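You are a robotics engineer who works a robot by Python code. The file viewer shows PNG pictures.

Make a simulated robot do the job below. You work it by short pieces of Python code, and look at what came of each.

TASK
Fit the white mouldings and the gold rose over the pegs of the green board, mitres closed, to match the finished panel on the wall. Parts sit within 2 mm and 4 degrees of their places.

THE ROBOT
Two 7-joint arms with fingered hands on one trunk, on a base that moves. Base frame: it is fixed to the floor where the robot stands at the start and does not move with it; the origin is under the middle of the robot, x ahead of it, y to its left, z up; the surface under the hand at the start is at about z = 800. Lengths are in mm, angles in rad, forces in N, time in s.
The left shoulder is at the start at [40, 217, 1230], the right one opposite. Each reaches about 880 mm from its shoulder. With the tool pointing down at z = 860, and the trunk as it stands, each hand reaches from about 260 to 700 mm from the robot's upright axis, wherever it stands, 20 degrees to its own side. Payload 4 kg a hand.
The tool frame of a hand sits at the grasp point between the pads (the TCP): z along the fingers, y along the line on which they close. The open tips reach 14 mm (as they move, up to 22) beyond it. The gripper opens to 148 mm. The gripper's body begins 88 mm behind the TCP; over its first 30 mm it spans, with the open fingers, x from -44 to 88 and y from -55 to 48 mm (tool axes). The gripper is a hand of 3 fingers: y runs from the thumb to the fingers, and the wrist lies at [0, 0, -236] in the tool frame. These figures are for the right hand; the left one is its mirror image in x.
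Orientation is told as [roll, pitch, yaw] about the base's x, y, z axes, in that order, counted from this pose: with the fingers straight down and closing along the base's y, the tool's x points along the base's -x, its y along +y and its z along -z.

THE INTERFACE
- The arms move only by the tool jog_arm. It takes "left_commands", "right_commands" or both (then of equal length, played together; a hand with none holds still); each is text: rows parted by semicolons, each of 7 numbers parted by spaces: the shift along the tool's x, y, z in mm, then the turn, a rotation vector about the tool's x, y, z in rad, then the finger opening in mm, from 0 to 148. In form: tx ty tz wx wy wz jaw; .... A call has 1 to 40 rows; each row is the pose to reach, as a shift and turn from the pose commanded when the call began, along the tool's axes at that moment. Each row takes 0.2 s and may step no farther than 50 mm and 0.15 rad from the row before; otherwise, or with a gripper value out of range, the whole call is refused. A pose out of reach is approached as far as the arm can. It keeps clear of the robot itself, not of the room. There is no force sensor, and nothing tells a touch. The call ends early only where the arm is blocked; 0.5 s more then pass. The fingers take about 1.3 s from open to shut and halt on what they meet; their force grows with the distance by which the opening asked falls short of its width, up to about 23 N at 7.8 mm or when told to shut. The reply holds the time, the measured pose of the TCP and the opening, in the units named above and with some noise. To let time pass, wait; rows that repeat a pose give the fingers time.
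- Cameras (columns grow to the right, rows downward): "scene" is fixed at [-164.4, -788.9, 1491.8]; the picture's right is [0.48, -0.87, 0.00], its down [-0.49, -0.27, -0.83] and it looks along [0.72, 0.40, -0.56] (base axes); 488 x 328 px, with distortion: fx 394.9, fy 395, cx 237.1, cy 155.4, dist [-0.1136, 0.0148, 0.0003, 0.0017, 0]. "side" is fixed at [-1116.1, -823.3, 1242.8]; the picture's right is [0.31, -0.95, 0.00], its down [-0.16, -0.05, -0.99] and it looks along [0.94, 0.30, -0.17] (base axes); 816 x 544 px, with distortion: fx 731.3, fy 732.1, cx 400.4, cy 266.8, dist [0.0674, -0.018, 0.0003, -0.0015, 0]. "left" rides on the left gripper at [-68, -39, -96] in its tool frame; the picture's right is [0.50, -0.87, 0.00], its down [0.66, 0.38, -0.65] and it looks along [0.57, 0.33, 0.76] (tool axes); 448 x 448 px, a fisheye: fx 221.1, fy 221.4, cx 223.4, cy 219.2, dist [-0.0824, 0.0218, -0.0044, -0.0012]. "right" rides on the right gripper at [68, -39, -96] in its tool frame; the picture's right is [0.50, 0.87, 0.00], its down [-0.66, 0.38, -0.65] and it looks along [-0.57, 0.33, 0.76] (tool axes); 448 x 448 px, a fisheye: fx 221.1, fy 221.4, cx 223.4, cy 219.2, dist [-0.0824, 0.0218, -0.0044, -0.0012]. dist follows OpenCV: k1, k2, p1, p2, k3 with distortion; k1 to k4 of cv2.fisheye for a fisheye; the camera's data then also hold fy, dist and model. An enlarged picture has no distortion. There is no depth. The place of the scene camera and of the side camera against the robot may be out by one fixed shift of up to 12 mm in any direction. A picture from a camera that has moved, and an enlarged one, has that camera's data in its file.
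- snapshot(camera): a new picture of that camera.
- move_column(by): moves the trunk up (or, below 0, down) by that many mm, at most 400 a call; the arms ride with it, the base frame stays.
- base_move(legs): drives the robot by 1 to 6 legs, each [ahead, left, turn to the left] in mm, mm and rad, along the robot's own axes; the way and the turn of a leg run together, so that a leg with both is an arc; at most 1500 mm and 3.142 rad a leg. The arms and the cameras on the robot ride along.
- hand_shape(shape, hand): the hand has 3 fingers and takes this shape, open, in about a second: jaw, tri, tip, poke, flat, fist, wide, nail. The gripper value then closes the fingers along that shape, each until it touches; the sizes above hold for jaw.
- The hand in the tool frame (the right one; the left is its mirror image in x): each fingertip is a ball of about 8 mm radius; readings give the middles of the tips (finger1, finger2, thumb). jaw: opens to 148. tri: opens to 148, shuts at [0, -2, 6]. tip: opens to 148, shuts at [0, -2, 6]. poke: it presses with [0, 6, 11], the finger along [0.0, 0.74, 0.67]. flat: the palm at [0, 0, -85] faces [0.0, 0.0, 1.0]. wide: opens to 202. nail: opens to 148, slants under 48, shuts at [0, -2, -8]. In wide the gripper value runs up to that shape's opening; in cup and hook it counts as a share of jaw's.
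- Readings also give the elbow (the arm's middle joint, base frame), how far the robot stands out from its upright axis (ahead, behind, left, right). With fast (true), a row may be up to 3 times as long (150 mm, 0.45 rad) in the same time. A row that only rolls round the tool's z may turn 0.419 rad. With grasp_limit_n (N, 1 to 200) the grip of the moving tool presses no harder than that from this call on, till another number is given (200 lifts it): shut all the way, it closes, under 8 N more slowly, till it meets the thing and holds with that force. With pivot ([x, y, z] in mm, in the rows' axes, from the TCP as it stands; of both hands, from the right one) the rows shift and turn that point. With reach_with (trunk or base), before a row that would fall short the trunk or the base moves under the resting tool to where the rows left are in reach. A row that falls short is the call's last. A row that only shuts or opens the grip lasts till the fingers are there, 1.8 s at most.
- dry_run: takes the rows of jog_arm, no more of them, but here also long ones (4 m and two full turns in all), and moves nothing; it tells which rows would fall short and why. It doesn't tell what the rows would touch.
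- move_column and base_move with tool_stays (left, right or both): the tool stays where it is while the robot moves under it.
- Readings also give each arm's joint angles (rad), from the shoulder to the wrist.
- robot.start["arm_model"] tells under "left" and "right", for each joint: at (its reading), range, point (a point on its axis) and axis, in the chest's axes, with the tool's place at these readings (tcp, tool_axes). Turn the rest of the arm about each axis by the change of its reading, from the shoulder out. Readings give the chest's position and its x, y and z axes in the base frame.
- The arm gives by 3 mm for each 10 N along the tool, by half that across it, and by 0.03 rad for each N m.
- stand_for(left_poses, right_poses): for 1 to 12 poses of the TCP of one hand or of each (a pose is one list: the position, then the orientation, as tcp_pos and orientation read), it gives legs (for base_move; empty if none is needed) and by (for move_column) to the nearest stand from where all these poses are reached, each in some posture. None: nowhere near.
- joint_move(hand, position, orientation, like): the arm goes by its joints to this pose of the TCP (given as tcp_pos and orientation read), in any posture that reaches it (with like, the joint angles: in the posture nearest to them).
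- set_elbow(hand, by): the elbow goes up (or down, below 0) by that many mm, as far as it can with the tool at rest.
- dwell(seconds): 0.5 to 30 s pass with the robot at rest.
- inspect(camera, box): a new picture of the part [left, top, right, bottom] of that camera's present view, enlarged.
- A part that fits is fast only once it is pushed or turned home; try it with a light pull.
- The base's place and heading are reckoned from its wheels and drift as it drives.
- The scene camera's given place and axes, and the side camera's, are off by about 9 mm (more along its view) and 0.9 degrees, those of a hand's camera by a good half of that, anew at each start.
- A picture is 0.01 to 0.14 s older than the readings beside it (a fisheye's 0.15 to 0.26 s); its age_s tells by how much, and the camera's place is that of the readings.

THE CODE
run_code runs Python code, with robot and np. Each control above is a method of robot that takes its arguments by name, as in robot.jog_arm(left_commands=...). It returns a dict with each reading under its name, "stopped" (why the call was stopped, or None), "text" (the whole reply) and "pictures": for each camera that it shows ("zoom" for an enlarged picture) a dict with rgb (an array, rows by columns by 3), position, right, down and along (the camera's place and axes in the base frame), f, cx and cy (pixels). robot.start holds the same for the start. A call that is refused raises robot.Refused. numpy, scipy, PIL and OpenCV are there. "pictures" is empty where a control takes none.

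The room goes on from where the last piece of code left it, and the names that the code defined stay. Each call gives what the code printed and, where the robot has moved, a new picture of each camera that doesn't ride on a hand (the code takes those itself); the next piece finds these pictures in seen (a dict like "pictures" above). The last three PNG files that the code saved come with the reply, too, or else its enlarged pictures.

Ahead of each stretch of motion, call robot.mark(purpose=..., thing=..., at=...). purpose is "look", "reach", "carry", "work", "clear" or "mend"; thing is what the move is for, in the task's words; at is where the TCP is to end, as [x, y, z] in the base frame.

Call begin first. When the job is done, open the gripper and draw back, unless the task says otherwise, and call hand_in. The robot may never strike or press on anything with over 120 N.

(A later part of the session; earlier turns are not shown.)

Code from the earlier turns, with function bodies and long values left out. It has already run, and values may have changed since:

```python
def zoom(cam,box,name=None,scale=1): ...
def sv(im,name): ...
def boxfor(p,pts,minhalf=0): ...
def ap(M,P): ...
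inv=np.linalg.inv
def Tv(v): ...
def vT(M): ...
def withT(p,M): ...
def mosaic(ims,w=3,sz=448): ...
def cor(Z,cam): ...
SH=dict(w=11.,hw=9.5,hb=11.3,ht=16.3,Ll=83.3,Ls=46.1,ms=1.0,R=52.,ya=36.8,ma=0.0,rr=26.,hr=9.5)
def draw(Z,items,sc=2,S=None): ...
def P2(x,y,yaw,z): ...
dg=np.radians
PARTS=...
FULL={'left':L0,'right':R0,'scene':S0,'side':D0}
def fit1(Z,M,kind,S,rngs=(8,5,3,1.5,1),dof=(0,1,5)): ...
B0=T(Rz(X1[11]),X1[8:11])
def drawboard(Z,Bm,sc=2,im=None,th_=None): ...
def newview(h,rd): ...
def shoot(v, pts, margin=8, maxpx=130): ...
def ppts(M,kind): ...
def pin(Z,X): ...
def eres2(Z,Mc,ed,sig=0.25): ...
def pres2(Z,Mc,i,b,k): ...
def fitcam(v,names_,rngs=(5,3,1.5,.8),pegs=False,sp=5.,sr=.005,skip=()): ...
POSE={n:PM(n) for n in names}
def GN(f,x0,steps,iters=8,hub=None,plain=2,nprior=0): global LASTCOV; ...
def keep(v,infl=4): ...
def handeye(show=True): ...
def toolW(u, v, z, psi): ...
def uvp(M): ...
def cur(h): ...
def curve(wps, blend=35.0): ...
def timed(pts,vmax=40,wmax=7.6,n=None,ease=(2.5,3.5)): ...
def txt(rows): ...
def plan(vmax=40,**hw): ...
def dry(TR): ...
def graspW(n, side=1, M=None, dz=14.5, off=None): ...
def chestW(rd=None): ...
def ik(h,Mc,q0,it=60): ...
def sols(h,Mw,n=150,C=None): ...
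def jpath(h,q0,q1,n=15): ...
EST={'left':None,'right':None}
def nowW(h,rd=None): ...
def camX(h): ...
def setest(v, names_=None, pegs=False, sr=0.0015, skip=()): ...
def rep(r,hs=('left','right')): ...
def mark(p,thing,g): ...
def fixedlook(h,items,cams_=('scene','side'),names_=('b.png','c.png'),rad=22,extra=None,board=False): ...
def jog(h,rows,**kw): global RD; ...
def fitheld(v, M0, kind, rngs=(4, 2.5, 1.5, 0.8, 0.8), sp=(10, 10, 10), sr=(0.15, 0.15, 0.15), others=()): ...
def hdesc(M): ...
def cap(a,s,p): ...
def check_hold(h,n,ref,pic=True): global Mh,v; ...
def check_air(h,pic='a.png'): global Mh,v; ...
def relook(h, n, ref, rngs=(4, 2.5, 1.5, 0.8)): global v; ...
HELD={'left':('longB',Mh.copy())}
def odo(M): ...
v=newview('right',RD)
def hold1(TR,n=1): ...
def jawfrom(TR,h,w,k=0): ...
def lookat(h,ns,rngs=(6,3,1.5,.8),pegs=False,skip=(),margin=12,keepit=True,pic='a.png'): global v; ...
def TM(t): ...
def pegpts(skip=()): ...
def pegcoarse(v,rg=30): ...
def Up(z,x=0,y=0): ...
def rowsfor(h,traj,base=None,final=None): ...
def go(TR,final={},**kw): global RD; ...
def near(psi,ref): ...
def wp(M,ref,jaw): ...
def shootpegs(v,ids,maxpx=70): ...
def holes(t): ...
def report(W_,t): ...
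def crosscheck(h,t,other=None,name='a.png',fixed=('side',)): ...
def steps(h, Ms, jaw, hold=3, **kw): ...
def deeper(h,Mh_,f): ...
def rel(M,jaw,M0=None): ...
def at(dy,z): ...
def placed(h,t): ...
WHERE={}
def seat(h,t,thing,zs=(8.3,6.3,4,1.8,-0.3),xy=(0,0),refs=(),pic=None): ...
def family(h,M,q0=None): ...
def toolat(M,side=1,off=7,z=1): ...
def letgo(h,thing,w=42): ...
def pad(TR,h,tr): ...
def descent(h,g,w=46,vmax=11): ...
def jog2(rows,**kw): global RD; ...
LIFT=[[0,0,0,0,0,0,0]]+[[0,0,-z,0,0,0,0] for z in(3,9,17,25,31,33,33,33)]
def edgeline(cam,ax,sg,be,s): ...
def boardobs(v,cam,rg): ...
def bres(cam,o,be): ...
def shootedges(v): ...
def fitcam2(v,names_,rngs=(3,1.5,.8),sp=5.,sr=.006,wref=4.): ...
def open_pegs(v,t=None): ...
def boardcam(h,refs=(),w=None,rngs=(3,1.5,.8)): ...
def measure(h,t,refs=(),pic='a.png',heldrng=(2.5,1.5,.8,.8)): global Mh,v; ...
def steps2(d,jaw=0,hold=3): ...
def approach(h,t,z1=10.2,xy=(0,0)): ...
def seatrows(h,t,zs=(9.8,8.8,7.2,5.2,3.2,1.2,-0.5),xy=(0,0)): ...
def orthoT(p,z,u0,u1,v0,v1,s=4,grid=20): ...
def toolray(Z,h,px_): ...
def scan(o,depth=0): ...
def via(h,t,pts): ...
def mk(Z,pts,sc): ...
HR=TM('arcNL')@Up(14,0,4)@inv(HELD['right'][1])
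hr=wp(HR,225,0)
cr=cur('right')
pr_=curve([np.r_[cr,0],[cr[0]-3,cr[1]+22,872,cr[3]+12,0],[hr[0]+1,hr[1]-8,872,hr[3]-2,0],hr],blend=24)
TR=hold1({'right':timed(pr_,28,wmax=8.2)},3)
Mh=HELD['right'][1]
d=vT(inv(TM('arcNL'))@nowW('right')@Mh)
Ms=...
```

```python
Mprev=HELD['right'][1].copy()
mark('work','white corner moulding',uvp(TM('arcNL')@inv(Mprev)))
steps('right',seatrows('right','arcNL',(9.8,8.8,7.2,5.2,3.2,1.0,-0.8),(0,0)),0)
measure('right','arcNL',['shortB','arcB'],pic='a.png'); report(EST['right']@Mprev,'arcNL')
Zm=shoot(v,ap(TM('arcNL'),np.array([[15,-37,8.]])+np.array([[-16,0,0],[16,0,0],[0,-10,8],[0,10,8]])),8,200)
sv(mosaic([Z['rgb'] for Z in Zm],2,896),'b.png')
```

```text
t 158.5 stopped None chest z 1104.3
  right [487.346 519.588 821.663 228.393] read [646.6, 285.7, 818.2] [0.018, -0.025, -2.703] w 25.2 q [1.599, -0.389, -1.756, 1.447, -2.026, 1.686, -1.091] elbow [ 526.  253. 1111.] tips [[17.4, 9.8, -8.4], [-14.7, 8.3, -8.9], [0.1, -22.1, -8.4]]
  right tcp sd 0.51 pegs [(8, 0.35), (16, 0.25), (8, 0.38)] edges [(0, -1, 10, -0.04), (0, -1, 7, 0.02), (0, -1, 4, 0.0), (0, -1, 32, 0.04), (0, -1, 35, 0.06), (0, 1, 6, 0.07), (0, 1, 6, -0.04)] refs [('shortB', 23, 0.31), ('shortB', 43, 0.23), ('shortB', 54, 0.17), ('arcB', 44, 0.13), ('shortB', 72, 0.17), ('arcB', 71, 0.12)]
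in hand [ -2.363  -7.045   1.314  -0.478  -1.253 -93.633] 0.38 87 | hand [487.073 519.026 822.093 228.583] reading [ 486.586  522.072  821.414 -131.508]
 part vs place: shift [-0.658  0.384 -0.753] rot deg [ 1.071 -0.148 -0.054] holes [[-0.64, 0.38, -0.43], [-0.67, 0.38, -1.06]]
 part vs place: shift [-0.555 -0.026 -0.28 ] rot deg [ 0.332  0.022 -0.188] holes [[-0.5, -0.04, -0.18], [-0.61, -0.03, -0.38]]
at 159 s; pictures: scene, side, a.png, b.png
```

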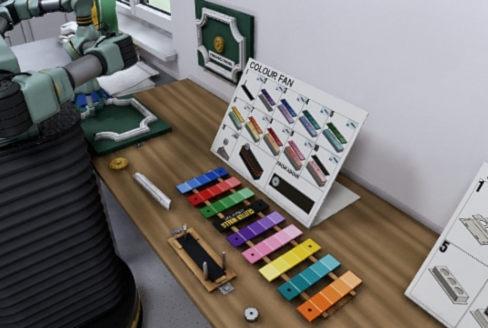

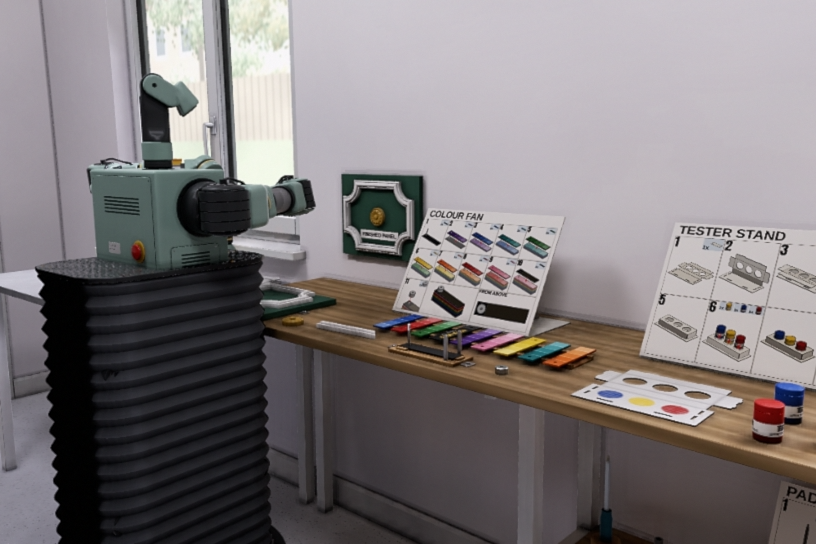

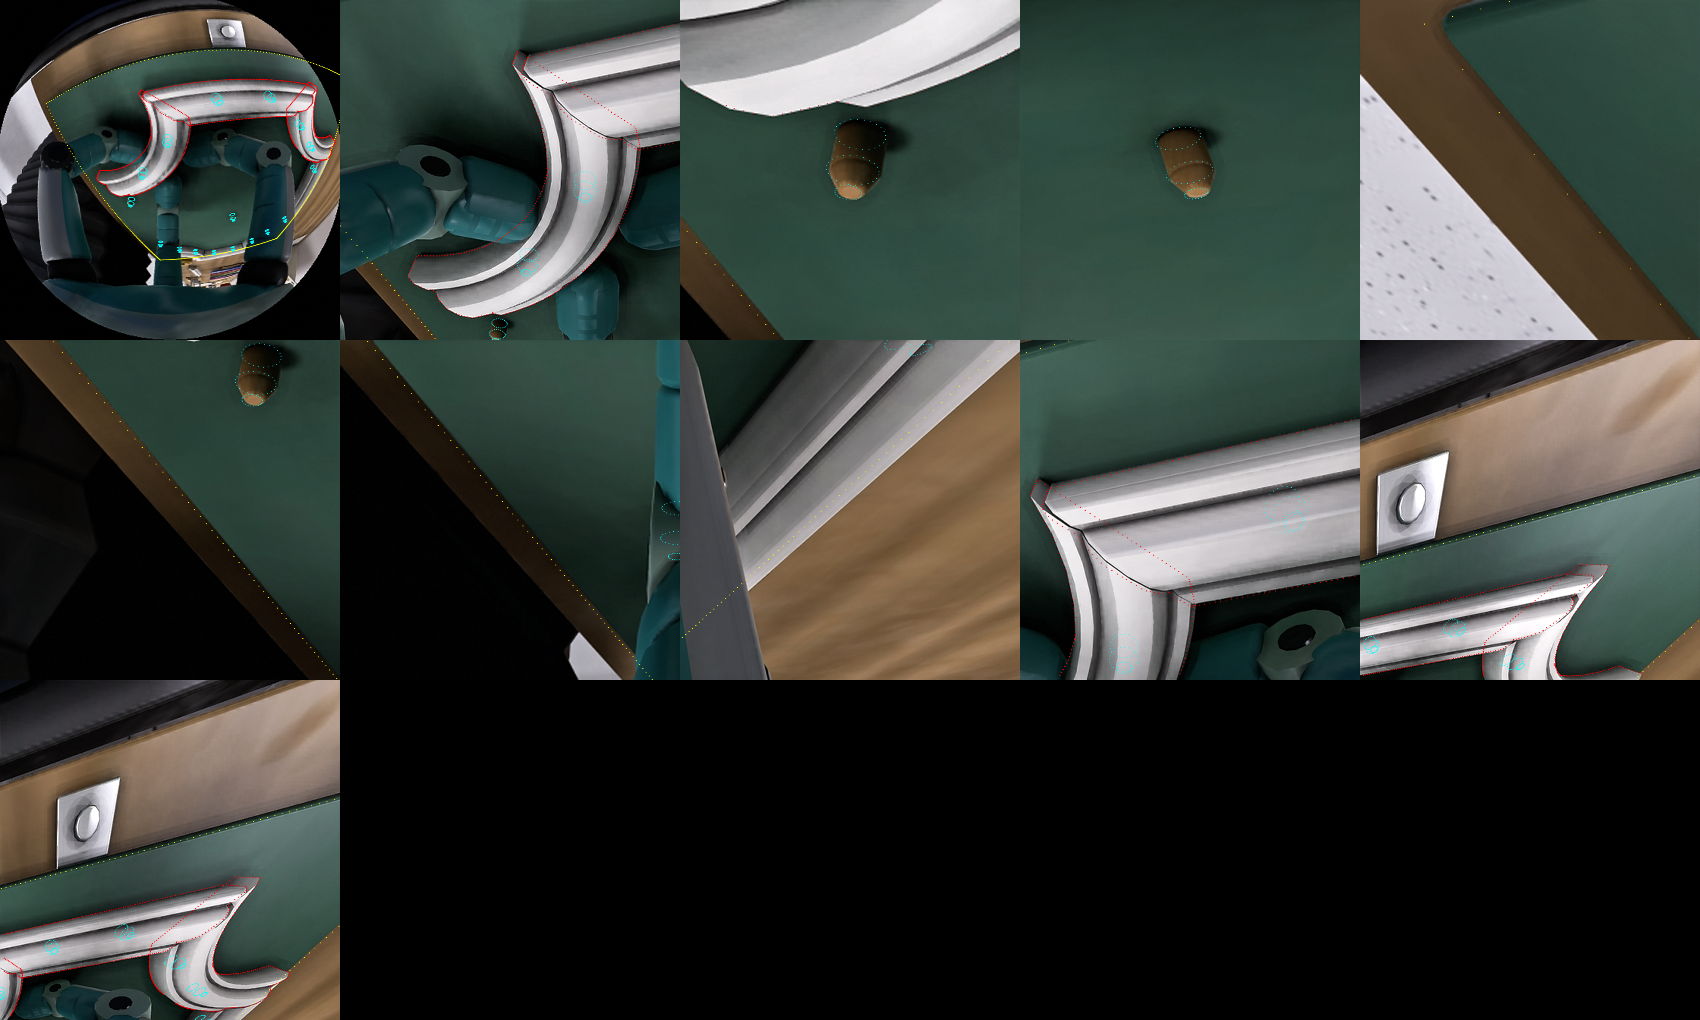

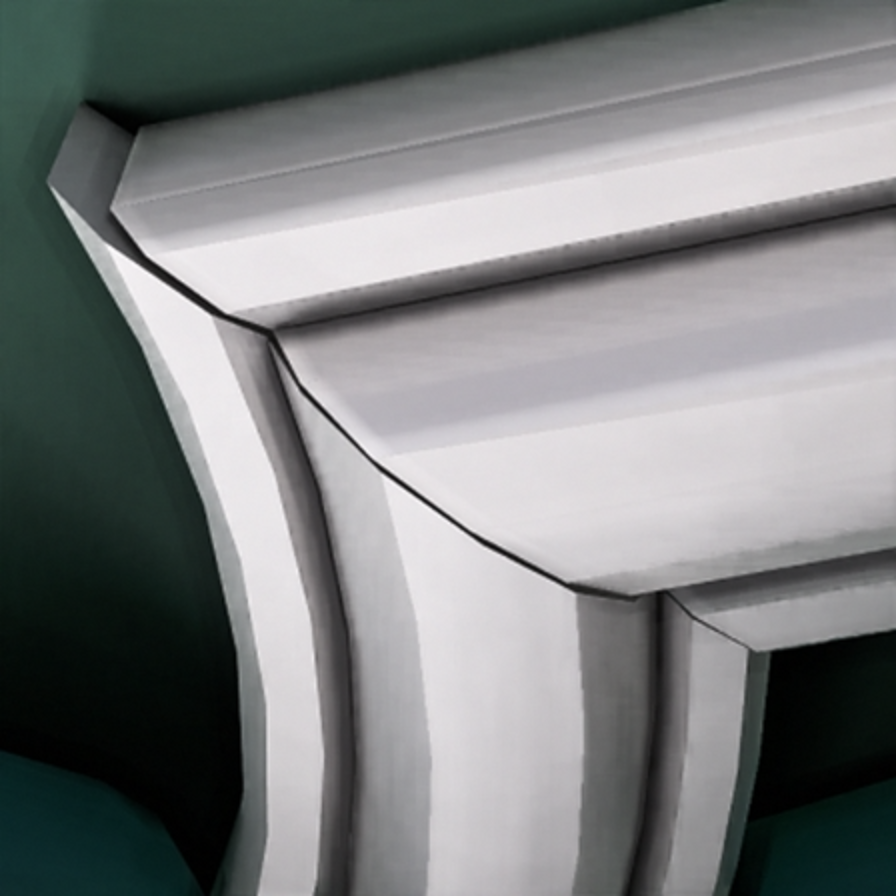

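```python
placed('right','arcNL'); POSE['arcA']=TM('arcNL')@P2(-.6,0.1,0,0); letgo('right','white corner moulding',38)
C=chestW()
for sd_ in(1,-1):
    print(sd_,graspW('longA',sd_,off=7.7,dz=1),family('right',toolat(POSE['longA'],sd_,7.7,1)),uvp(toolat(TM('longNear'),sd_,7.7,1)),family('right',toolat(TM('longNear'),sd_,7.7,1)))
gA=graspW('longA',-1,off=7.7,dz=0.9); gA[3]=near(gA[3],94); cr=cur('right')
pr_=curve([np.r_[cr,38],[cr[0],cr[1],884,cr[3],38],[500,260,890,160,42],[gA[0]+2,gA[1]+30,876,gA[3]+8,46],[gA[0],gA[1],gA[2]+27,gA[3],46]],blend=28)
TR=hold1({'right':timed(pr_,32,wmax=8.2)},3); print(np.round(TR['right'])); r=dry(TR)
```

```text
t 160.0 stopped None chest z 1104.3
  right [487.388 519.053 822.092 228.583] read [646.9, 285.6, 818.2] [0.018, -0.025, -2.703] w 39.9 q [1.599, -0.389, -1.756, 1.447, -2.026, 1.686, -1.091] elbow [ 527.  254. 1113.] tips [[22.9, 13.7, -8.5], [-22.8, 12.4, -9.5], [0.2, -30.7, -8.0]]
1 [482.693  10.833 804.033 274.113] [(np.float64(-2.71), [349, -234, 1026]), (np.float64(-2.58), [357, -238, 1063]), (np.float64(-2.46), [367, -236, 1102])] [450.955 424.168 822.476 -90.   ] [(np.float64(-2.1), [534, 171, 974]), (np.float64(-2.02), [539, 169, 986]), (np.float64(-1.5), [557, 178, 1137])]
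-1 [467.333   9.729 804.033  94.113] [(np.float64(0.35), [334, -233, 1000]), (np.float64(0.6), [349, -242, 1067]), (np.float64(0.71), [359, -240, 1104])] [435.555 424.168 822.476  90.   ] [(np.float64(1.09), [532, 176, 973]), (np.float64(1.19), [538, 174, 988]), (np.float64(1.69), [556, 183, 1132])]
[[487. 519. 828. 229.  38.]
 [487. 519. 847. 229.  38.]
 [488. 513. 876. 227.  38.]
 [489. 485. 885. 220.  39.]
 [491. 455. 885. 212.  39.]
 [492. 424. 886. 204.  39.]
 [493. 394. 887. 196.  40.]
 [495. 364. 888. 188.  40.]
 [496. 334. 888. 179.  41.]
 [498. 303. 889. 171.  41.]
 [499. 273. 890. 163.  42.]
 [497. 243. 889. 155.  42.]
 [493. 212. 887. 147.  43.]
 [489. 182. 885. 139.  43.]
 [485. 151. 883. 131.  44.]
 [481. 121. 881. 123.  45.]
 [476.  90. 879. 115.  45.]
 [472.  60. 877. 107.  46.]
 [469.  33. 864. 100.  46.]
 [468.  20. 846.  97.  46.]
 [467.  12. 835.  95.  46.]
 [467.  10. 831.  94.  46.]
 [467.  10. 831.  94.  46.]
 [467.  10. 831.  94.  46.]
 [467.  10. 831.  94.  46.]]
25 rows: every row is in reach
right fingertips at the last pose, as now bent (base frame): [[406.0, -191.0, 832.0], [422.0, -148.0, 833.0], [455.0, -184.0, 832.0]]
at 160 s; pictures: scene, side
```

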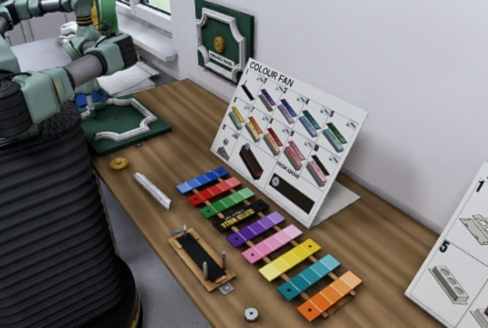

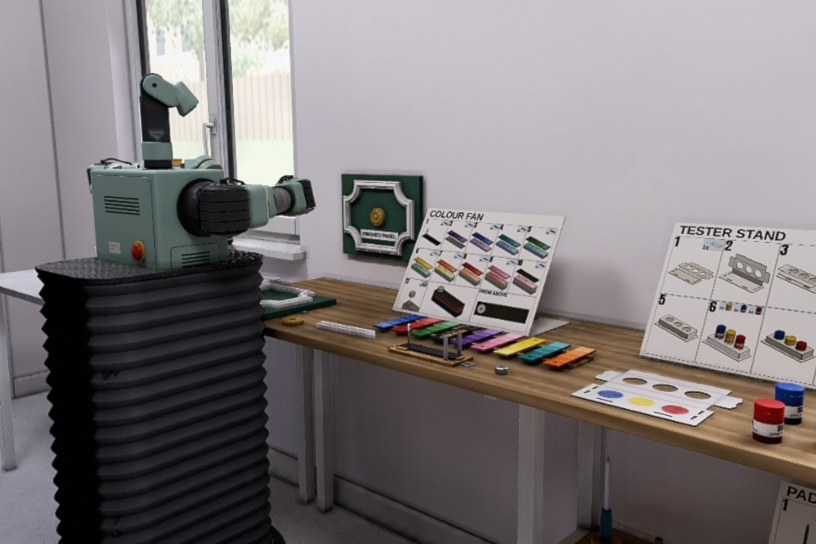

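```python
mark('reach','long white moulding',gA)
go(TR)
lookat('right',['longA','rose'],keepit=False,pic='a.png'); print(hdesc(inv(nowW('right'))@POSE['longA']))
```

```text
t 165.7 stopped None chest z 1102.3
  right [467.371   8.191 829.112  94.384] read [425.2, -175.1, 824.1] [0.0, -0.007, 1.238] w 47.1 q [1.34, 1.227, -1.487, 2.492, -2.321, 1.874, 0.602] elbow [ 351. -247. 1074.] tips [[26.8, 14.9, -7.8], [-26.0, 15.1, -8.2], [-0.3, -31.9, -8.0]]
  miss right [ 0.039 -1.538 -1.822  0.271]
hand [463.914   9.927 827.717  94.292] reading [466.067  11.255 827.314  94.295] res 0.11 (335, 0)
[  0.657 -11.11   24.672   0.417   0.039  89.821]
at 166 s; pictures: scene, side, a.png
```

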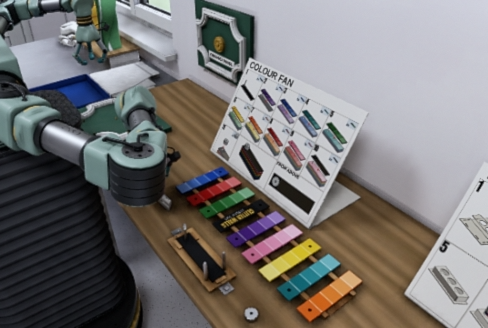

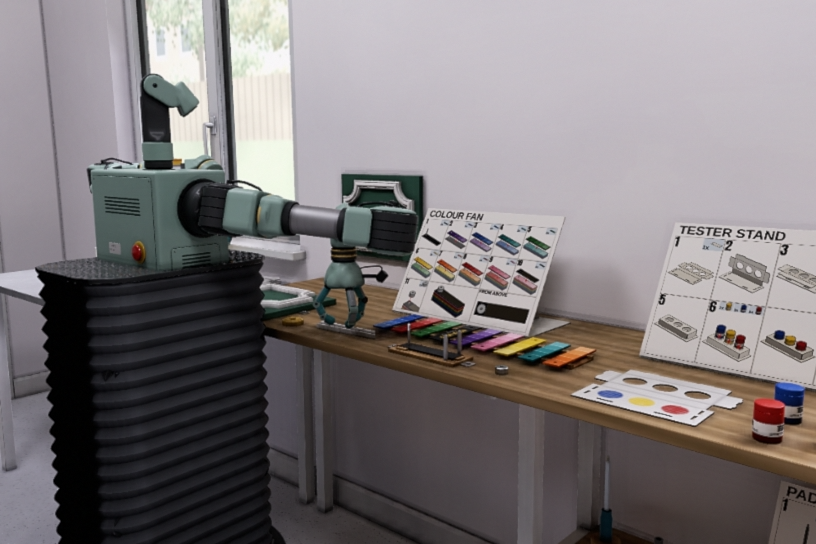

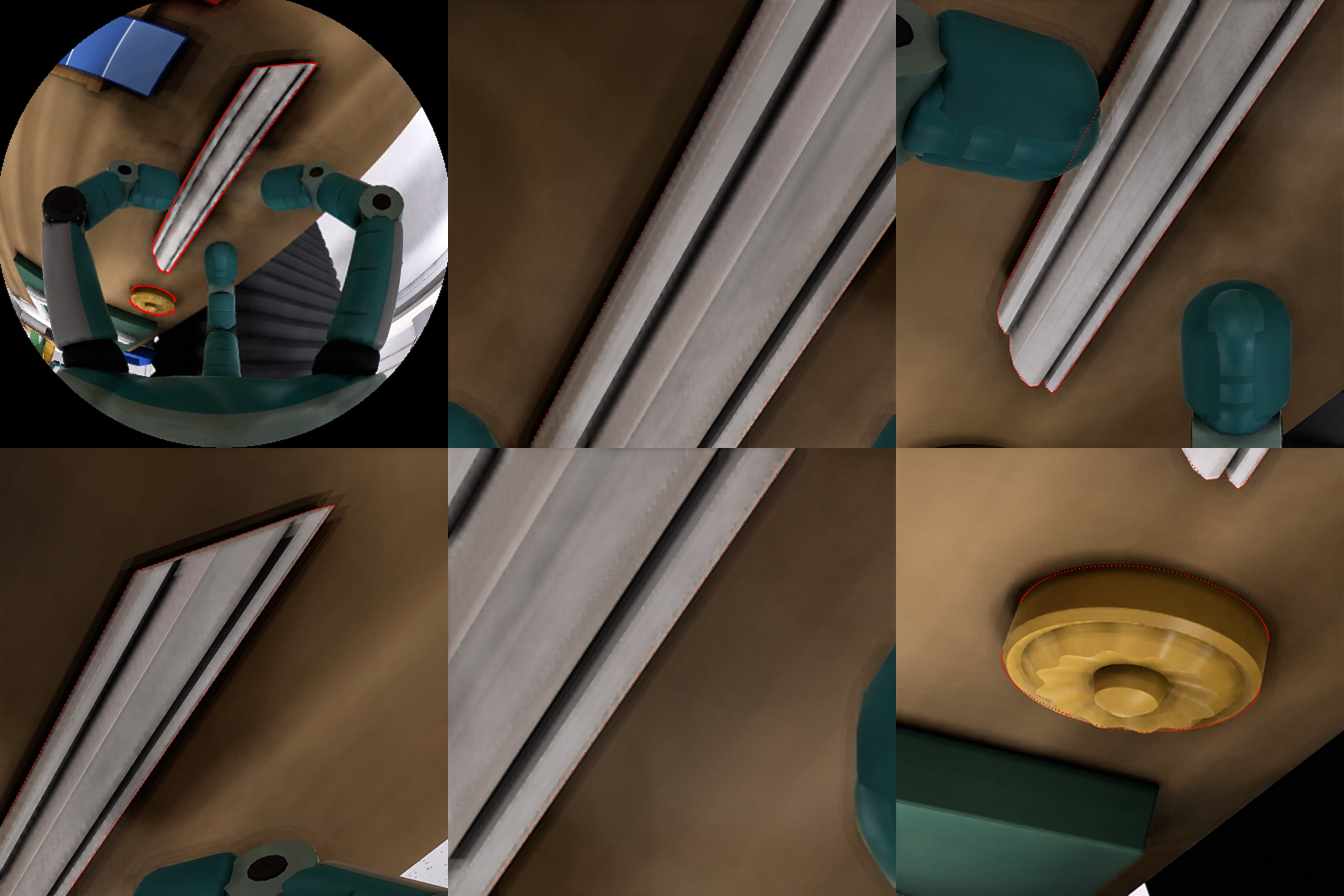

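```python
tr=timed(curve([np.r_[cur('right'),46],[gA[0],gA[1],gA[2]+17,gA[3],46],[gA[0],gA[1],gA[2]-.2,gA[3],46]],blend=5),8)
go(hold1({'right':tr},3))
lookat('right',['longA','rose'],keepit=False,pic='a.png'); print(hdesc(inv(nowW('right'))@POSE['longA']))
```

```text
t 168.0 stopped None chest z 1102.3
  right [468.907  12.205 803.014  94.235] read [430.7, -175.0, 799.4] [-0.002, 0.001, 1.237] w 47.5 q [1.279, 1.208, -1.517, 2.468, -2.389, 1.831, 0.625] elbow [ 359. -246. 1061.] tips [[25.8, 14.5, -9.2], [-27.2, 15.9, -8.4], [-0.3, -31.9, -8.0]]
  miss right [ 1.574  2.476 -0.72   0.122]
hand [468.096  11.281 803.685  94.28 ] reading [471.077  13.528 802.614  94.237] res 0.26 (274, 0)
[ 1.514 -6.821  0.669  0.019 -0.15  89.833]
at 168 s; pictures: scene, side, a.png
```

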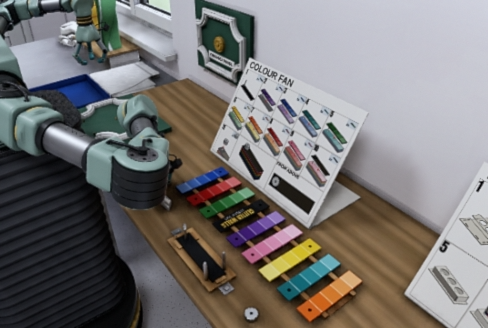

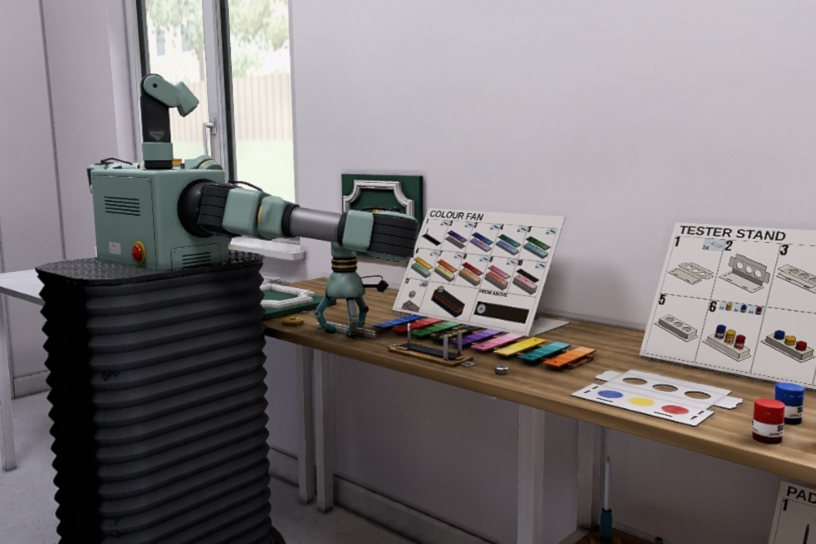

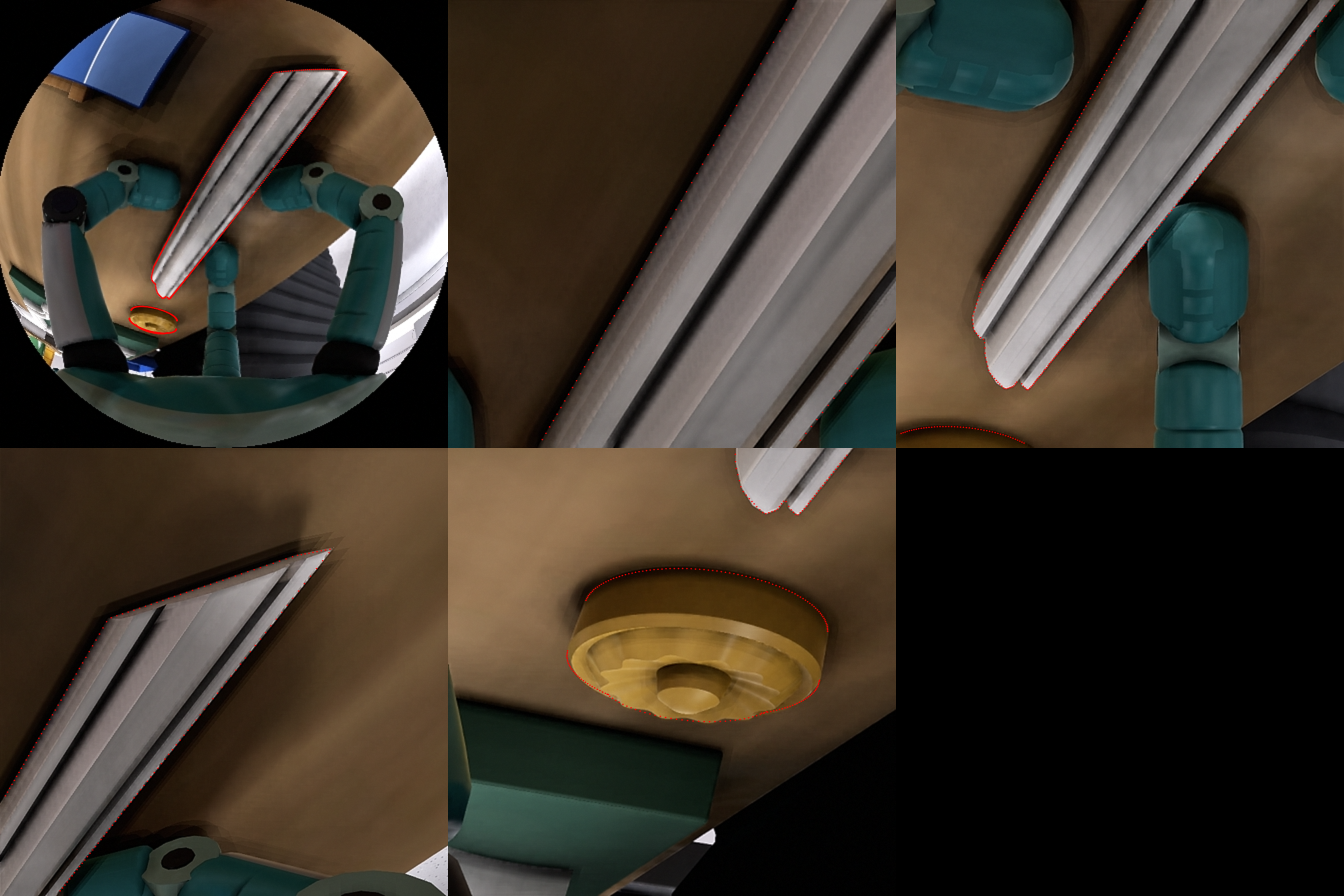

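```python
HELD['right']=('longA',inv(nowW('right'))@POSE['longA'])
mark('carry','long white moulding',uvp(toolat(TM('longNear'),-1,7.7,1)))
jog('right',LIFT,grasp_limit_n=5); check_air('right','a.png')
HR=TM('longNear')@Up(21,3,0)@inv(HELD['right'][1]); hr=wp(HR,90,0); cr=cur('right'); print(hr)
pr_=curve([np.r_[cr,0],[cr[0]-3,cr[1]+40,870,cr[3],0],[hr[0]+2,hr[1]-12,872,hr[3],0],hr],blend=24)
TR=hold1({'right':timed(pr_,28,wmax=8.2)},3); print(np.round(TR['right'][:,:4])); r=dry(TR)
```

```text
t 170.6 stopped None chest z 1102.3
  right [468.662   9.635 837.183  94.28 ] read [430.6, -176.7, 832.9] [-0.004, 0.001, 1.237] w 27.0 q [1.36, 1.218, -1.468, 2.491, -2.311, 1.908, 0.592] elbow [ 359. -247. 1079.] tips [[16.2, 11.2, -8.7], [-14.4, 10.0, -9.2], [0.2, -23.6, -8.2]]
in hand [ 1.272 -8.082  0.34  -0.9    0.644 88.753] was [ 1.514 -6.821  0.669  0.019 -0.15  89.833] 0.14 216
[np.float64(432.1517654433865), np.float64(425.2700749939059), np.float64(842.8896945029022), np.float64(91.24676893525975), 0]
[[468.  14. 841.  94.]
 [467.  27. 851.  94.]
 [466.  49. 865.  94.]
 [463.  76. 870.  94.]
 [461. 103. 870.  94.]
 [459. 131. 870.  94.]
 [456. 158. 871.  93.]
 [454. 186. 871.  93.]
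 [451. 213. 871.  93.]
 [449. 241. 871.  93.]
 [447. 268. 871.  92.]
 [444. 296. 871.  92.]
 [442. 323. 872.  92.]
 [440. 351. 872.  92.]
 [437. 378. 872.  92.]
 [435. 405. 870.  91.]
 [433. 419. 857.  91.]
 [432. 424. 847.  91.]
 [432. 425. 843.  91.]
 [432. 425. 843.  91.]
 [432. 425. 843.  91.]
 [432. 425. 843.  91.]]
22 rows: right hand would fall short: row 3, 4, 5, 6, 7 (row 3: joint 4 at its end (1 is at the shoulder); short by 9.0 mm and 0.0 rad; another posture of the arm reaches the last pose; with reach_with the robot looks for a place from which the rows are in reach)
right fingertips at the last pose, as now bent (base frame): [[546.0, 209.0, 847.0], [559.0, 238.0, 847.0], [585.0, 211.0, 846.0]]
at 171 s; pictures: scene, side, a.png
```

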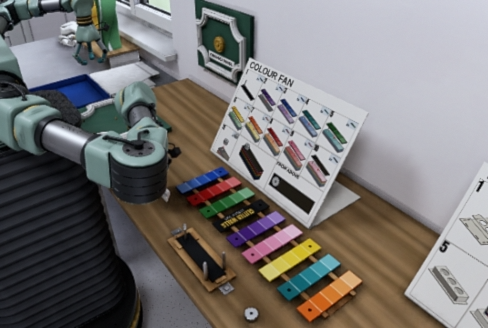

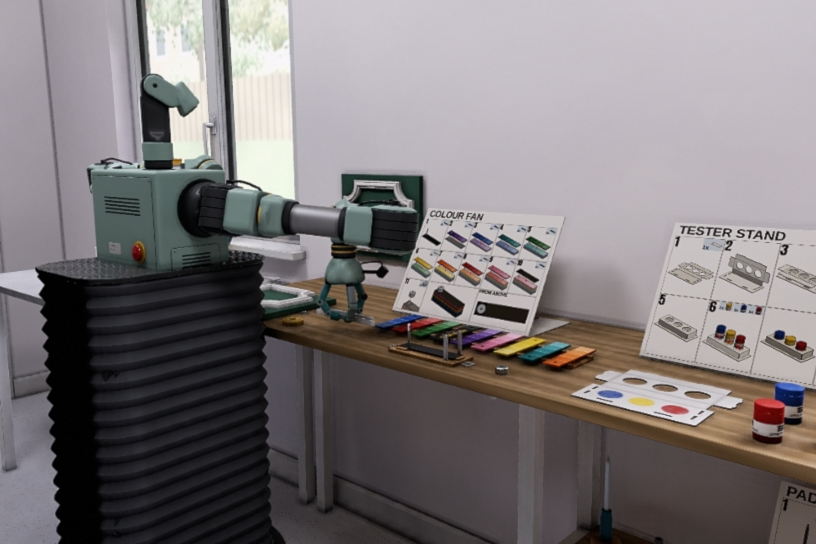

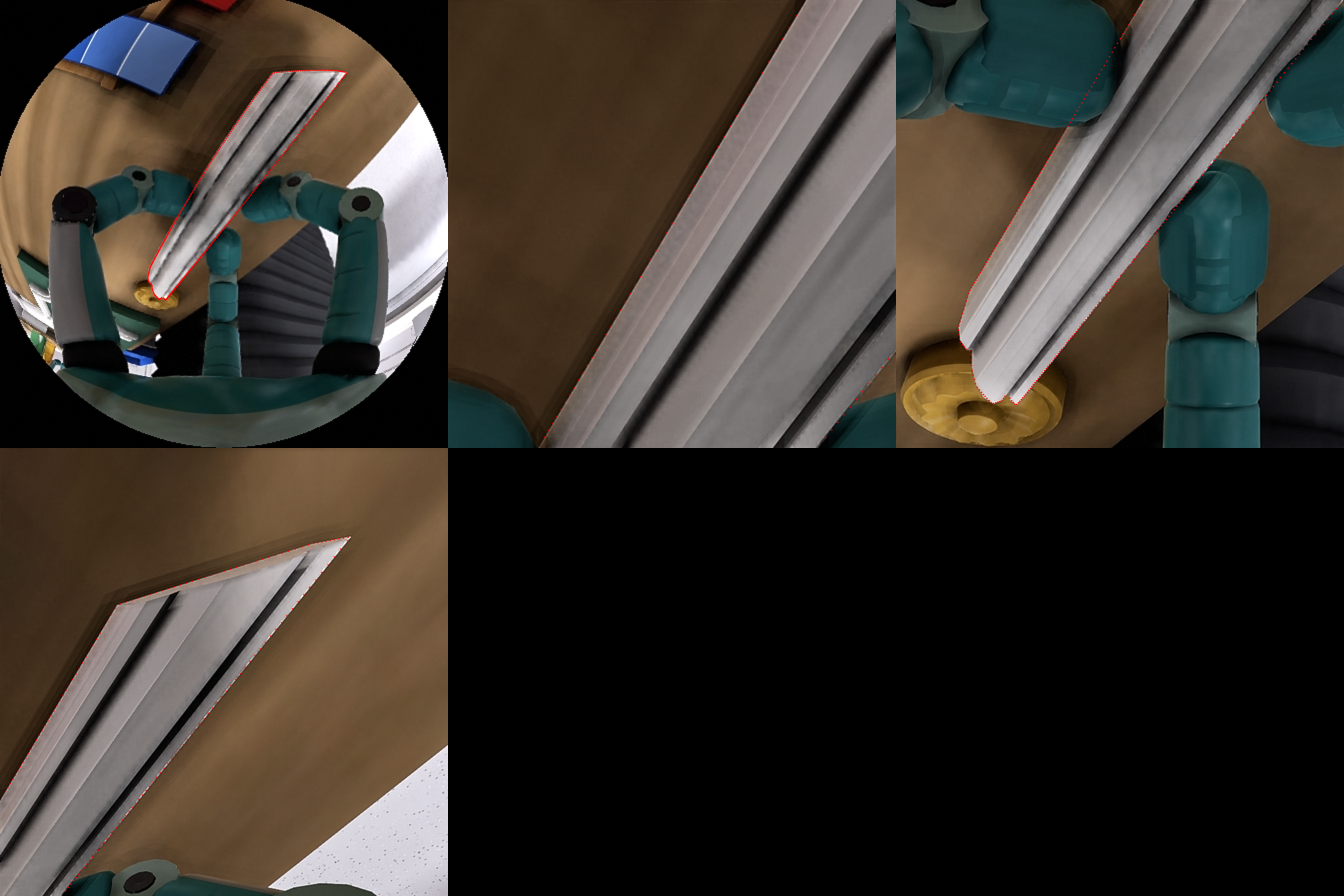

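```python
pr_=curve([np.r_[cr,0],[488,55,866,cr[3],0],[492,150,872,93,0],[hr[0]+3,hr[1]-12,872,hr[3],0],hr],blend=26)
TR=hold1({'right':timed(pr_,28,wmax=8.2)},3); print(np.round(TR['right'][:,:4]).tolist()); r=dry(TR)
if 'every row is in reach' in r['text']:
    go(TR,final={'right':HR})
    measure('right','longNear',['arcA','arcC','shortA','shortB'],pic='a.png')
```

```text
[[471.0, 14.0, 840.0, 94.0], [476.0, 27.0, 848.0, 94.0], [484.0, 49.0, 861.0, 94.0], [489.0, 76.0, 867.0, 94.0], [490.0, 104.0, 869.0, 94.0], [491.0, 132.0, 871.0, 93.0], [489.0, 160.0, 872.0, 93.0], [484.0, 187.0, 872.0, 93.0], [478.0, 215.0, 872.0, 93.0], [472.0, 242.0, 872.0, 92.0], [466.0, 269.0, 872.0, 92.0], [460.0, 296.0, 872.0, 92.0], [454.0, 324.0, 872.0, 92.0], [449.0, 351.0, 872.0, 92.0], [443.0, 378.0, 872.0, 91.0], [437.0, 405.0, 870.0, 91.0], [434.0, 419.0, 858.0, 91.0], [433.0, 424.0, 847.0, 91.0], [432.0, 425.0, 843.0, 91.0], [432.0, 425.0, 843.0, 91.0], [432.0, 425.0, 843.0, 91.0], [432.0, 425.0, 843.0, 91.0]]
22 rows: every row is in reach
right fingertips at the last pose, as now bent (base frame): [[546.0, 209.0, 847.0], [559.0, 238.0, 847.0], [585.0, 211.0, 846.0]]
t 175.7 stopped None chest z 1106.9
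  right [432.218 426.121 843.332  90.956] read [562.6, 220.0, 838.5] [0.013, 0.016, 1.179] w 27.0 q [1.361, -0.164, -1.513, 1.95, -2.47, 2.161, 1.339] elbow [ 551.  177. 1040.] tips [[17.1, 10.2, -8.6], [-14.4, 10.0, -9.2], [0.2, -23.6, -8.2]]
  miss right [ 0.066  0.851  0.442 -0.291]
  right tcp sd 0.79 pegs [(16, 0.52)] edges [(0, -1, 27, -0.06), (0, -1, 8, 0.12), (0, -1, 23, -0.13), (0, -1, 6, 0.09), (0, -1, 4, -0.05), (0, -1, 6, 0.04), (0, -1, 18, 0.3), (1, 1, 3, -0.3)] refs [('arcA', 20, 0.08), ('arcC', 21, 0.43), ('shortB', 17, 0.25), ('arcA', 20, 0.08), ('arcC', 4, 0.29), ('arcA', 56, 0.26), ('shortB', 7, 0.83), ('arcC', 20, 0.34), ('arcA', 28, 0.33), ('shortB', 22, 0.23)]
in hand [ 1.489 -8.671  0.451 -0.827  0.916 89.56 ] 0.18 211 | hand [435.023 427.424 841.858  91.032] reading [435.526 428.448 841.714  90.914]
 part vs place: shift [-0.461 -1.917 19.88 ] rot deg [-0.121  0.465  0.598] holes [[-1.04, -1.92, 19.77], [0.11, -1.91, 19.99]]
at 176 s; pictures: scene, side, a.png
```

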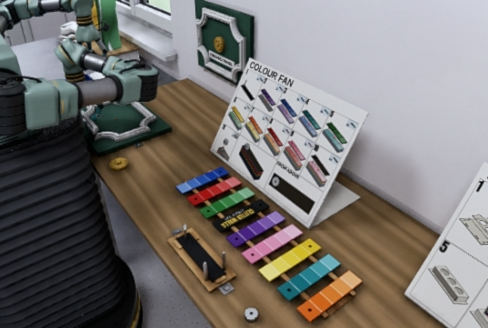

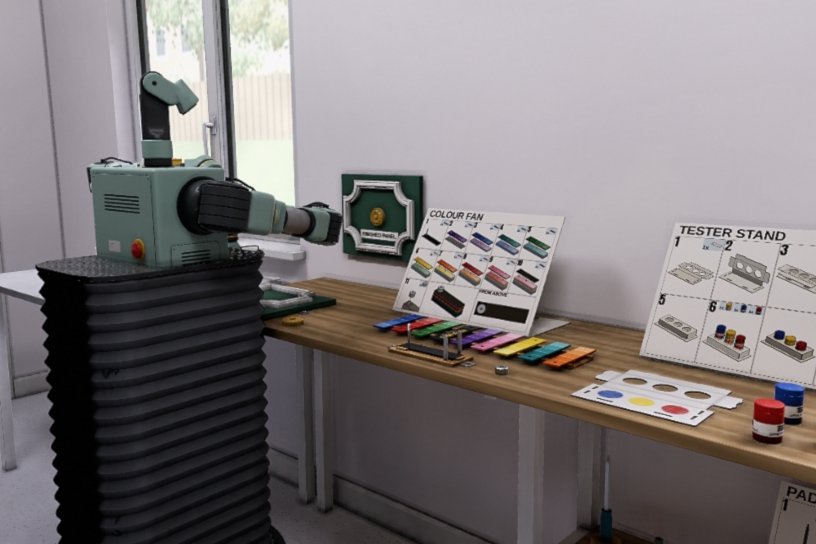

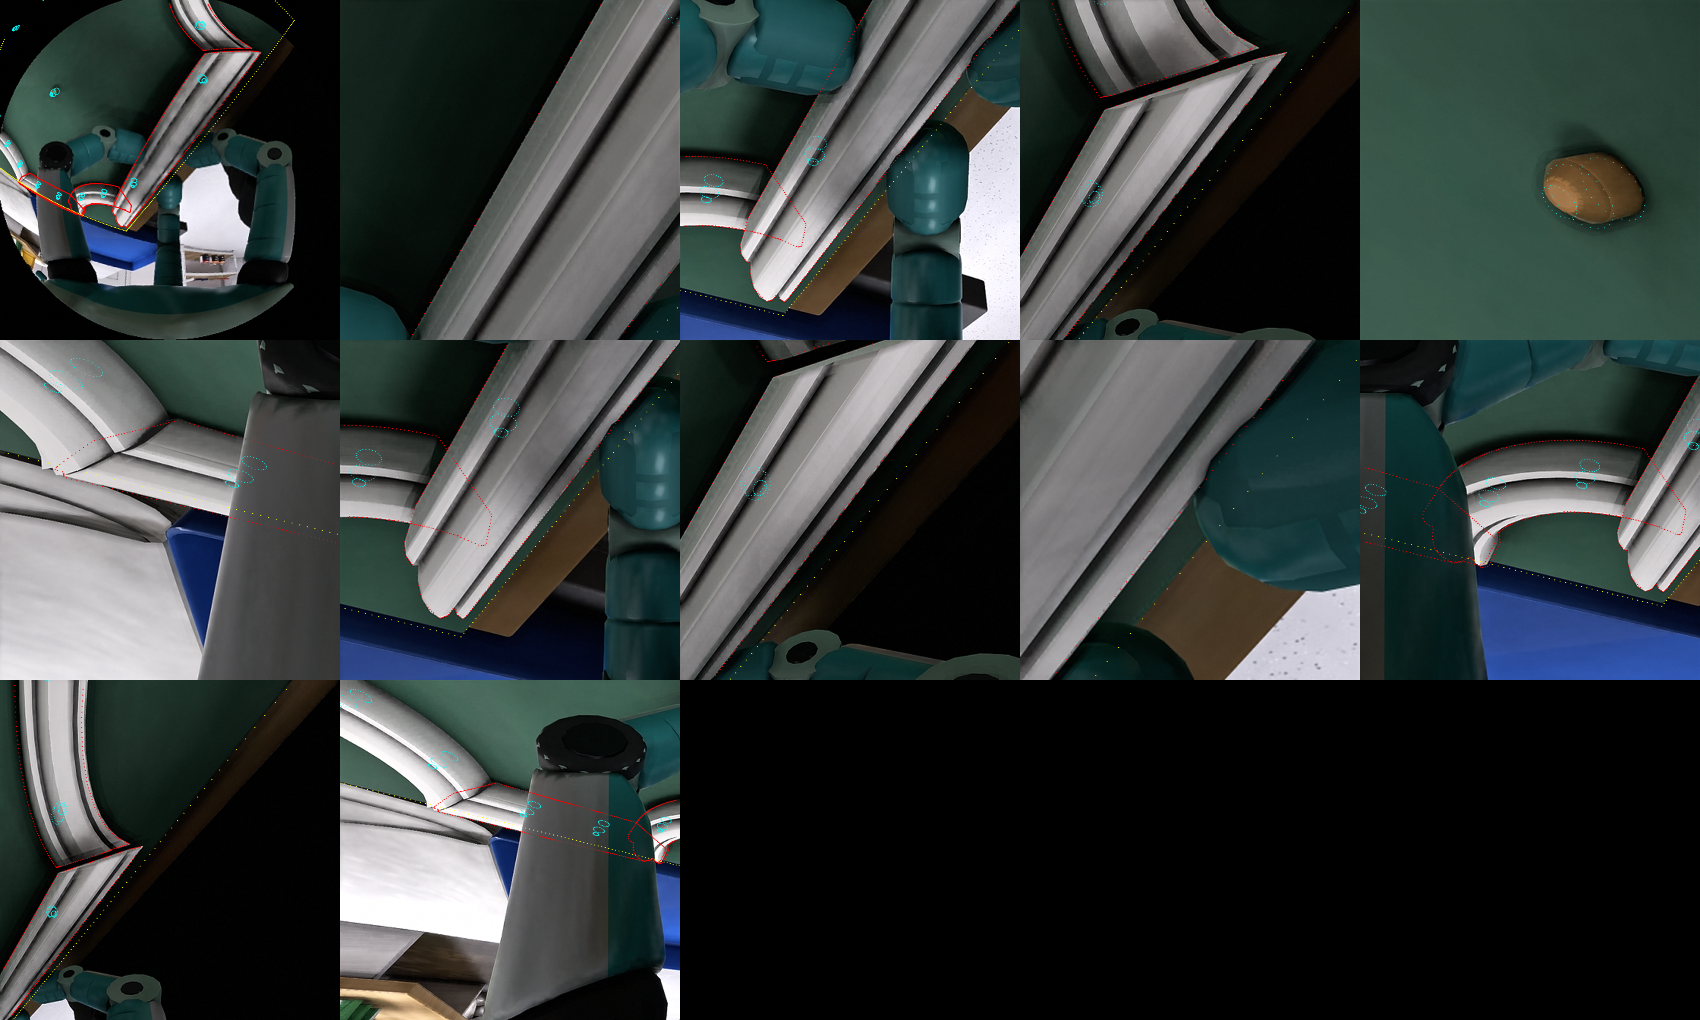

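```python
p=cor(FULL['scene'],'scene')
Zs=cor(zoom('scene',boxfor(p,np.vstack([ppts(POSE[k],PARTS[k][0]) for k in('arcC','shortA','arcD')]),8)),'scene')
for k in('arcC','shortA','arcD'):
    M_,ed=fit1(Zs,POSE[k],PARTS[k][0],SH,rngs=(2,1.5,1)); print(k,'scene',np.round(vT(inv(TM(WHERE[k]))@M_)[[0,1,5]]*[1,1,57.3],2),'kept',np.round(vT(inv(TM(WHERE[k]))@POSE[k])[[0,1,5]]*[1,1,57.3],2),len(ed['I']))
sv(drawboard(Zs,B0,2,draw(Zs,[(POSE[k],PARTS[k][0]) for k in('arcC','shortA','arcD')],2)),'b.png')
measure('right','longNear',['arcA','shortB'],pic=None)
zc=shoot(v,ppts(POSE['arcC'],'arc'),10,200)
for Z in zc:
    M_,ed=fit1(withT(Z,v['cam']),POSE['arcC'],'arc',SH,rngs=(2,1.5,1)); print('arcC hand',np.round(vT(inv(TM('arcNR'))@M_)[[0,1,5]]*[1,1,57.3],2),len(ed['I']))
sv(mosaic([draw(withT(Z,v['cam']),[(M_,'arc')],2) for Z in zc],2,896),'a.png')
```

```text
arcC scene [ 0.49  0.54 -0.58] kept [-0.61  0.97  0.3 ] 70
shortA scene [-0.5  -0.17  0.23] kept [0.4 0.2 0. ] 113
arcD scene [-0.28 -0.34  0.13] kept [-0.41  0.39  0.12] 53
  right tcp sd 1.03 pegs [(16, 1.25)] edges [(0, -1, 27, -0.08), (0, -1, 9, 0.05), (0, -1, 24, -0.08), (0, -1, 5, 0.02), (0, -1, 4, -0.09), (0, -1, 8, -0.11)] refs [('arcA', 22, 0.32), ('shortB', 20, 0.03), ('arcA', 23, 0.35), ('arcA', 66, 0.46), ('shortB', 7, 0.71), ('arcA', 25, 0.44), ('shortB', 27, 0.09)]
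in hand [ 1.443 -8.684  0.439 -0.807  0.923 89.584] 0.13 216 | hand [434.729 426.591 841.67   90.888] reading [435.526 428.448 841.714  90.914]
 part vs place: shift [-0.178 -1.11  19.739] rot deg [-0.275  0.726  0.48 ] holes [[-0.64, -1.11, 19.48], [0.29, -1.11, 20.0]]
arcC hand [ 1.7   1.3  -0.87] 61
at 176 s; pictures: b.png, a.png
```

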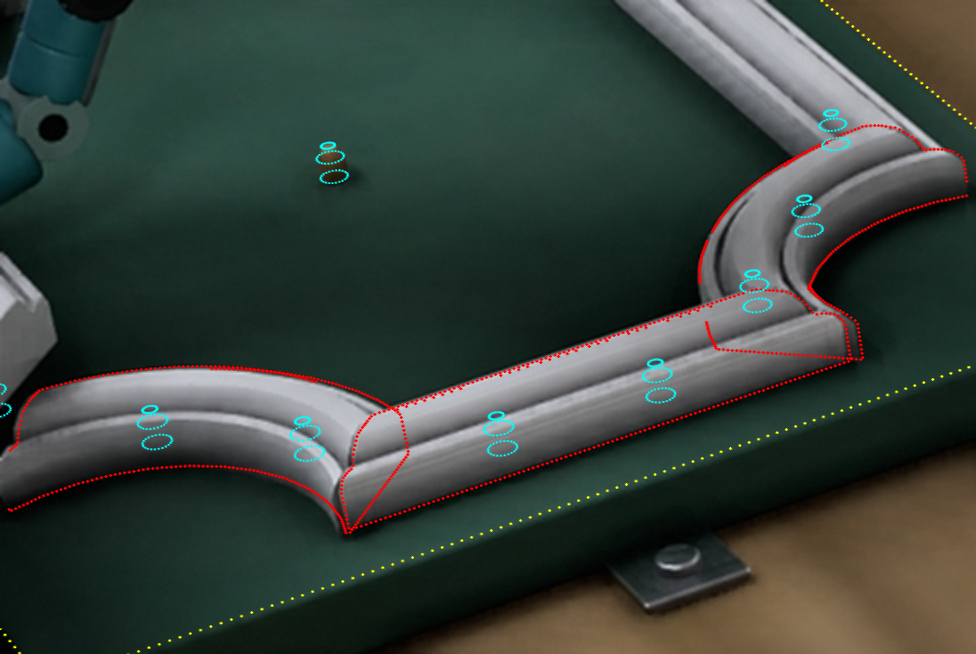

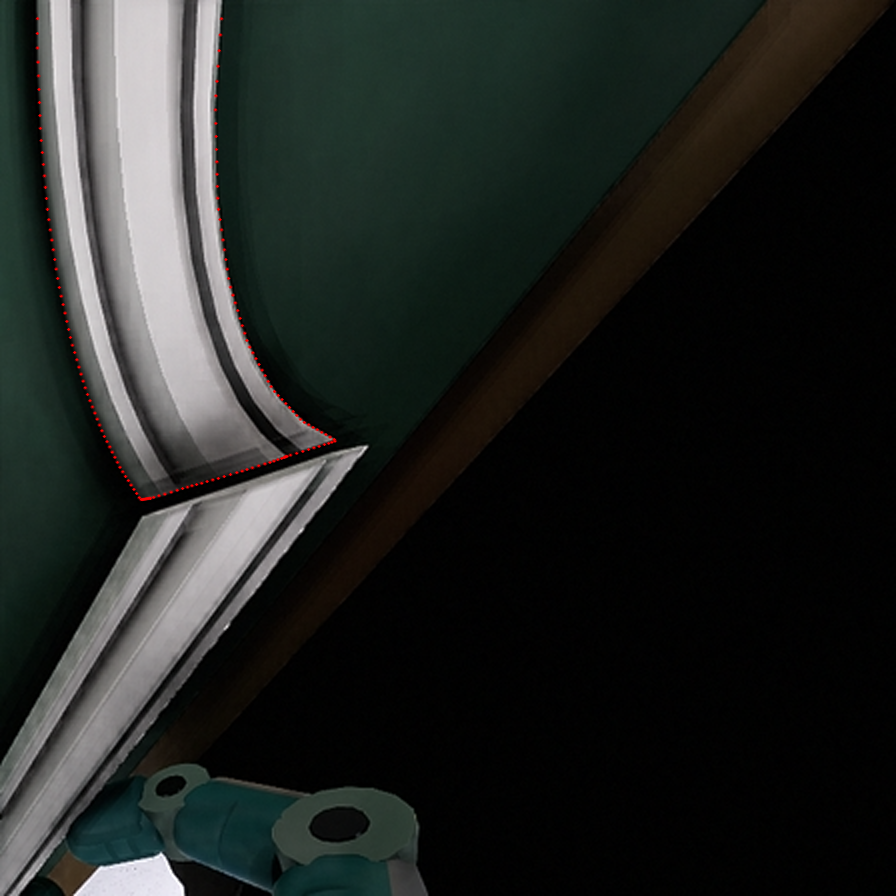

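```python
POSE['arcC']=TM('arcNR')@P2(.7,.5,dg(-.55),0); POSE['shortA']=TM('shortR')@P2(0,0,0,0); POSE['arcD']=TM('arcFR')@P2(-.35,0.05,dg(.12),0)
for k_ in range(2): measure('right','longNear',['arcA','arcC','shortB','arcB'],pic='a.png')
```

```text
right tcp sd 0.46 pegs [(16, 0.09)] edges [(0, -1, 26, -0.04), (0, -1, 7, -0.05), (0, -1, 23, -0.05), (0, -1, 5, -0.02), (0, -1, 4, -0.11), (0, -1, 8, 0.04), (0, -1, 14, 0.03), (1, 1, 8, -0.34)] refs [('arcA', 18, 0.11), ('arcC', 31, 0.08), ('shortB', 17, 0.22), ('arcB', 24, 0.25), ('arcA', 14, 0.14), ('arcC', 6, 0.19), ('arcA', 54, 0.17), ('shortB', 7, 0.91), ('arcC', 57, 0.09), ('arcA', 25, 0.26), ('shortB', 25, 0.26), ('arcB', 47, 0.13), ('shortB', 13, 0.25), ('arcB', 61, 0.19)]
in hand [ 1.444 -8.683  0.442 -0.81   0.924 89.583] 0.13 216 | hand [434.897 427.924 841.843  91.01 ] reading [435.526 428.448 841.714  90.914]
 part vs place: shift [-0.346 -2.458 19.885] rot deg [0.032 0.53  0.601] holes [[-0.92, -2.46, 19.92], [0.23, -2.46, 19.85]]
  right tcp sd 0.45 pegs [(16, 0.09)] edges [(0, -1, 26, 0.02), (0, -1, 7, 0.0), (0, -1, 23, -0.05), (0, -1, 5, -0.04), (0, -1, 4, -0.09), (0, -1, 8, 0.01), (0, -1, 18, 0.04), (1, 1, 3, -0.23), (1, 1, 6, -0.28)] refs [('arcA', 18, 0.1), ('arcC', 33, 0.08), ('shortB', 17, 0.24), ('arcB', 26, 0.22), ('arcA', 15, 0.14), ('arcC', 7, 0.2), ('arcA', 55, 0.17), ('shortB', 7, 0.97), ('arcC', 65, 0.1), ('arcA', 23, 0.3), ('shortB', 24, 0.28), ('arcB', 49, 0.12), ('shortB', 15, 0.35), ('arcB', 59, 0.18)]
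in hand [ 1.444 -8.683  0.441 -0.809  0.923 89.583] 0.13 216 | hand [434.911 427.949 841.839  91.012] reading [435.526 428.448 841.714  90.914]
 part vs place: shift [-0.36  -2.484 19.882] rot deg [0.046 0.526 0.603] holes [[-0.94, -2.49, 19.93], [0.22, -2.48, 19.83]]
at 176 s; pictures: a.png
```

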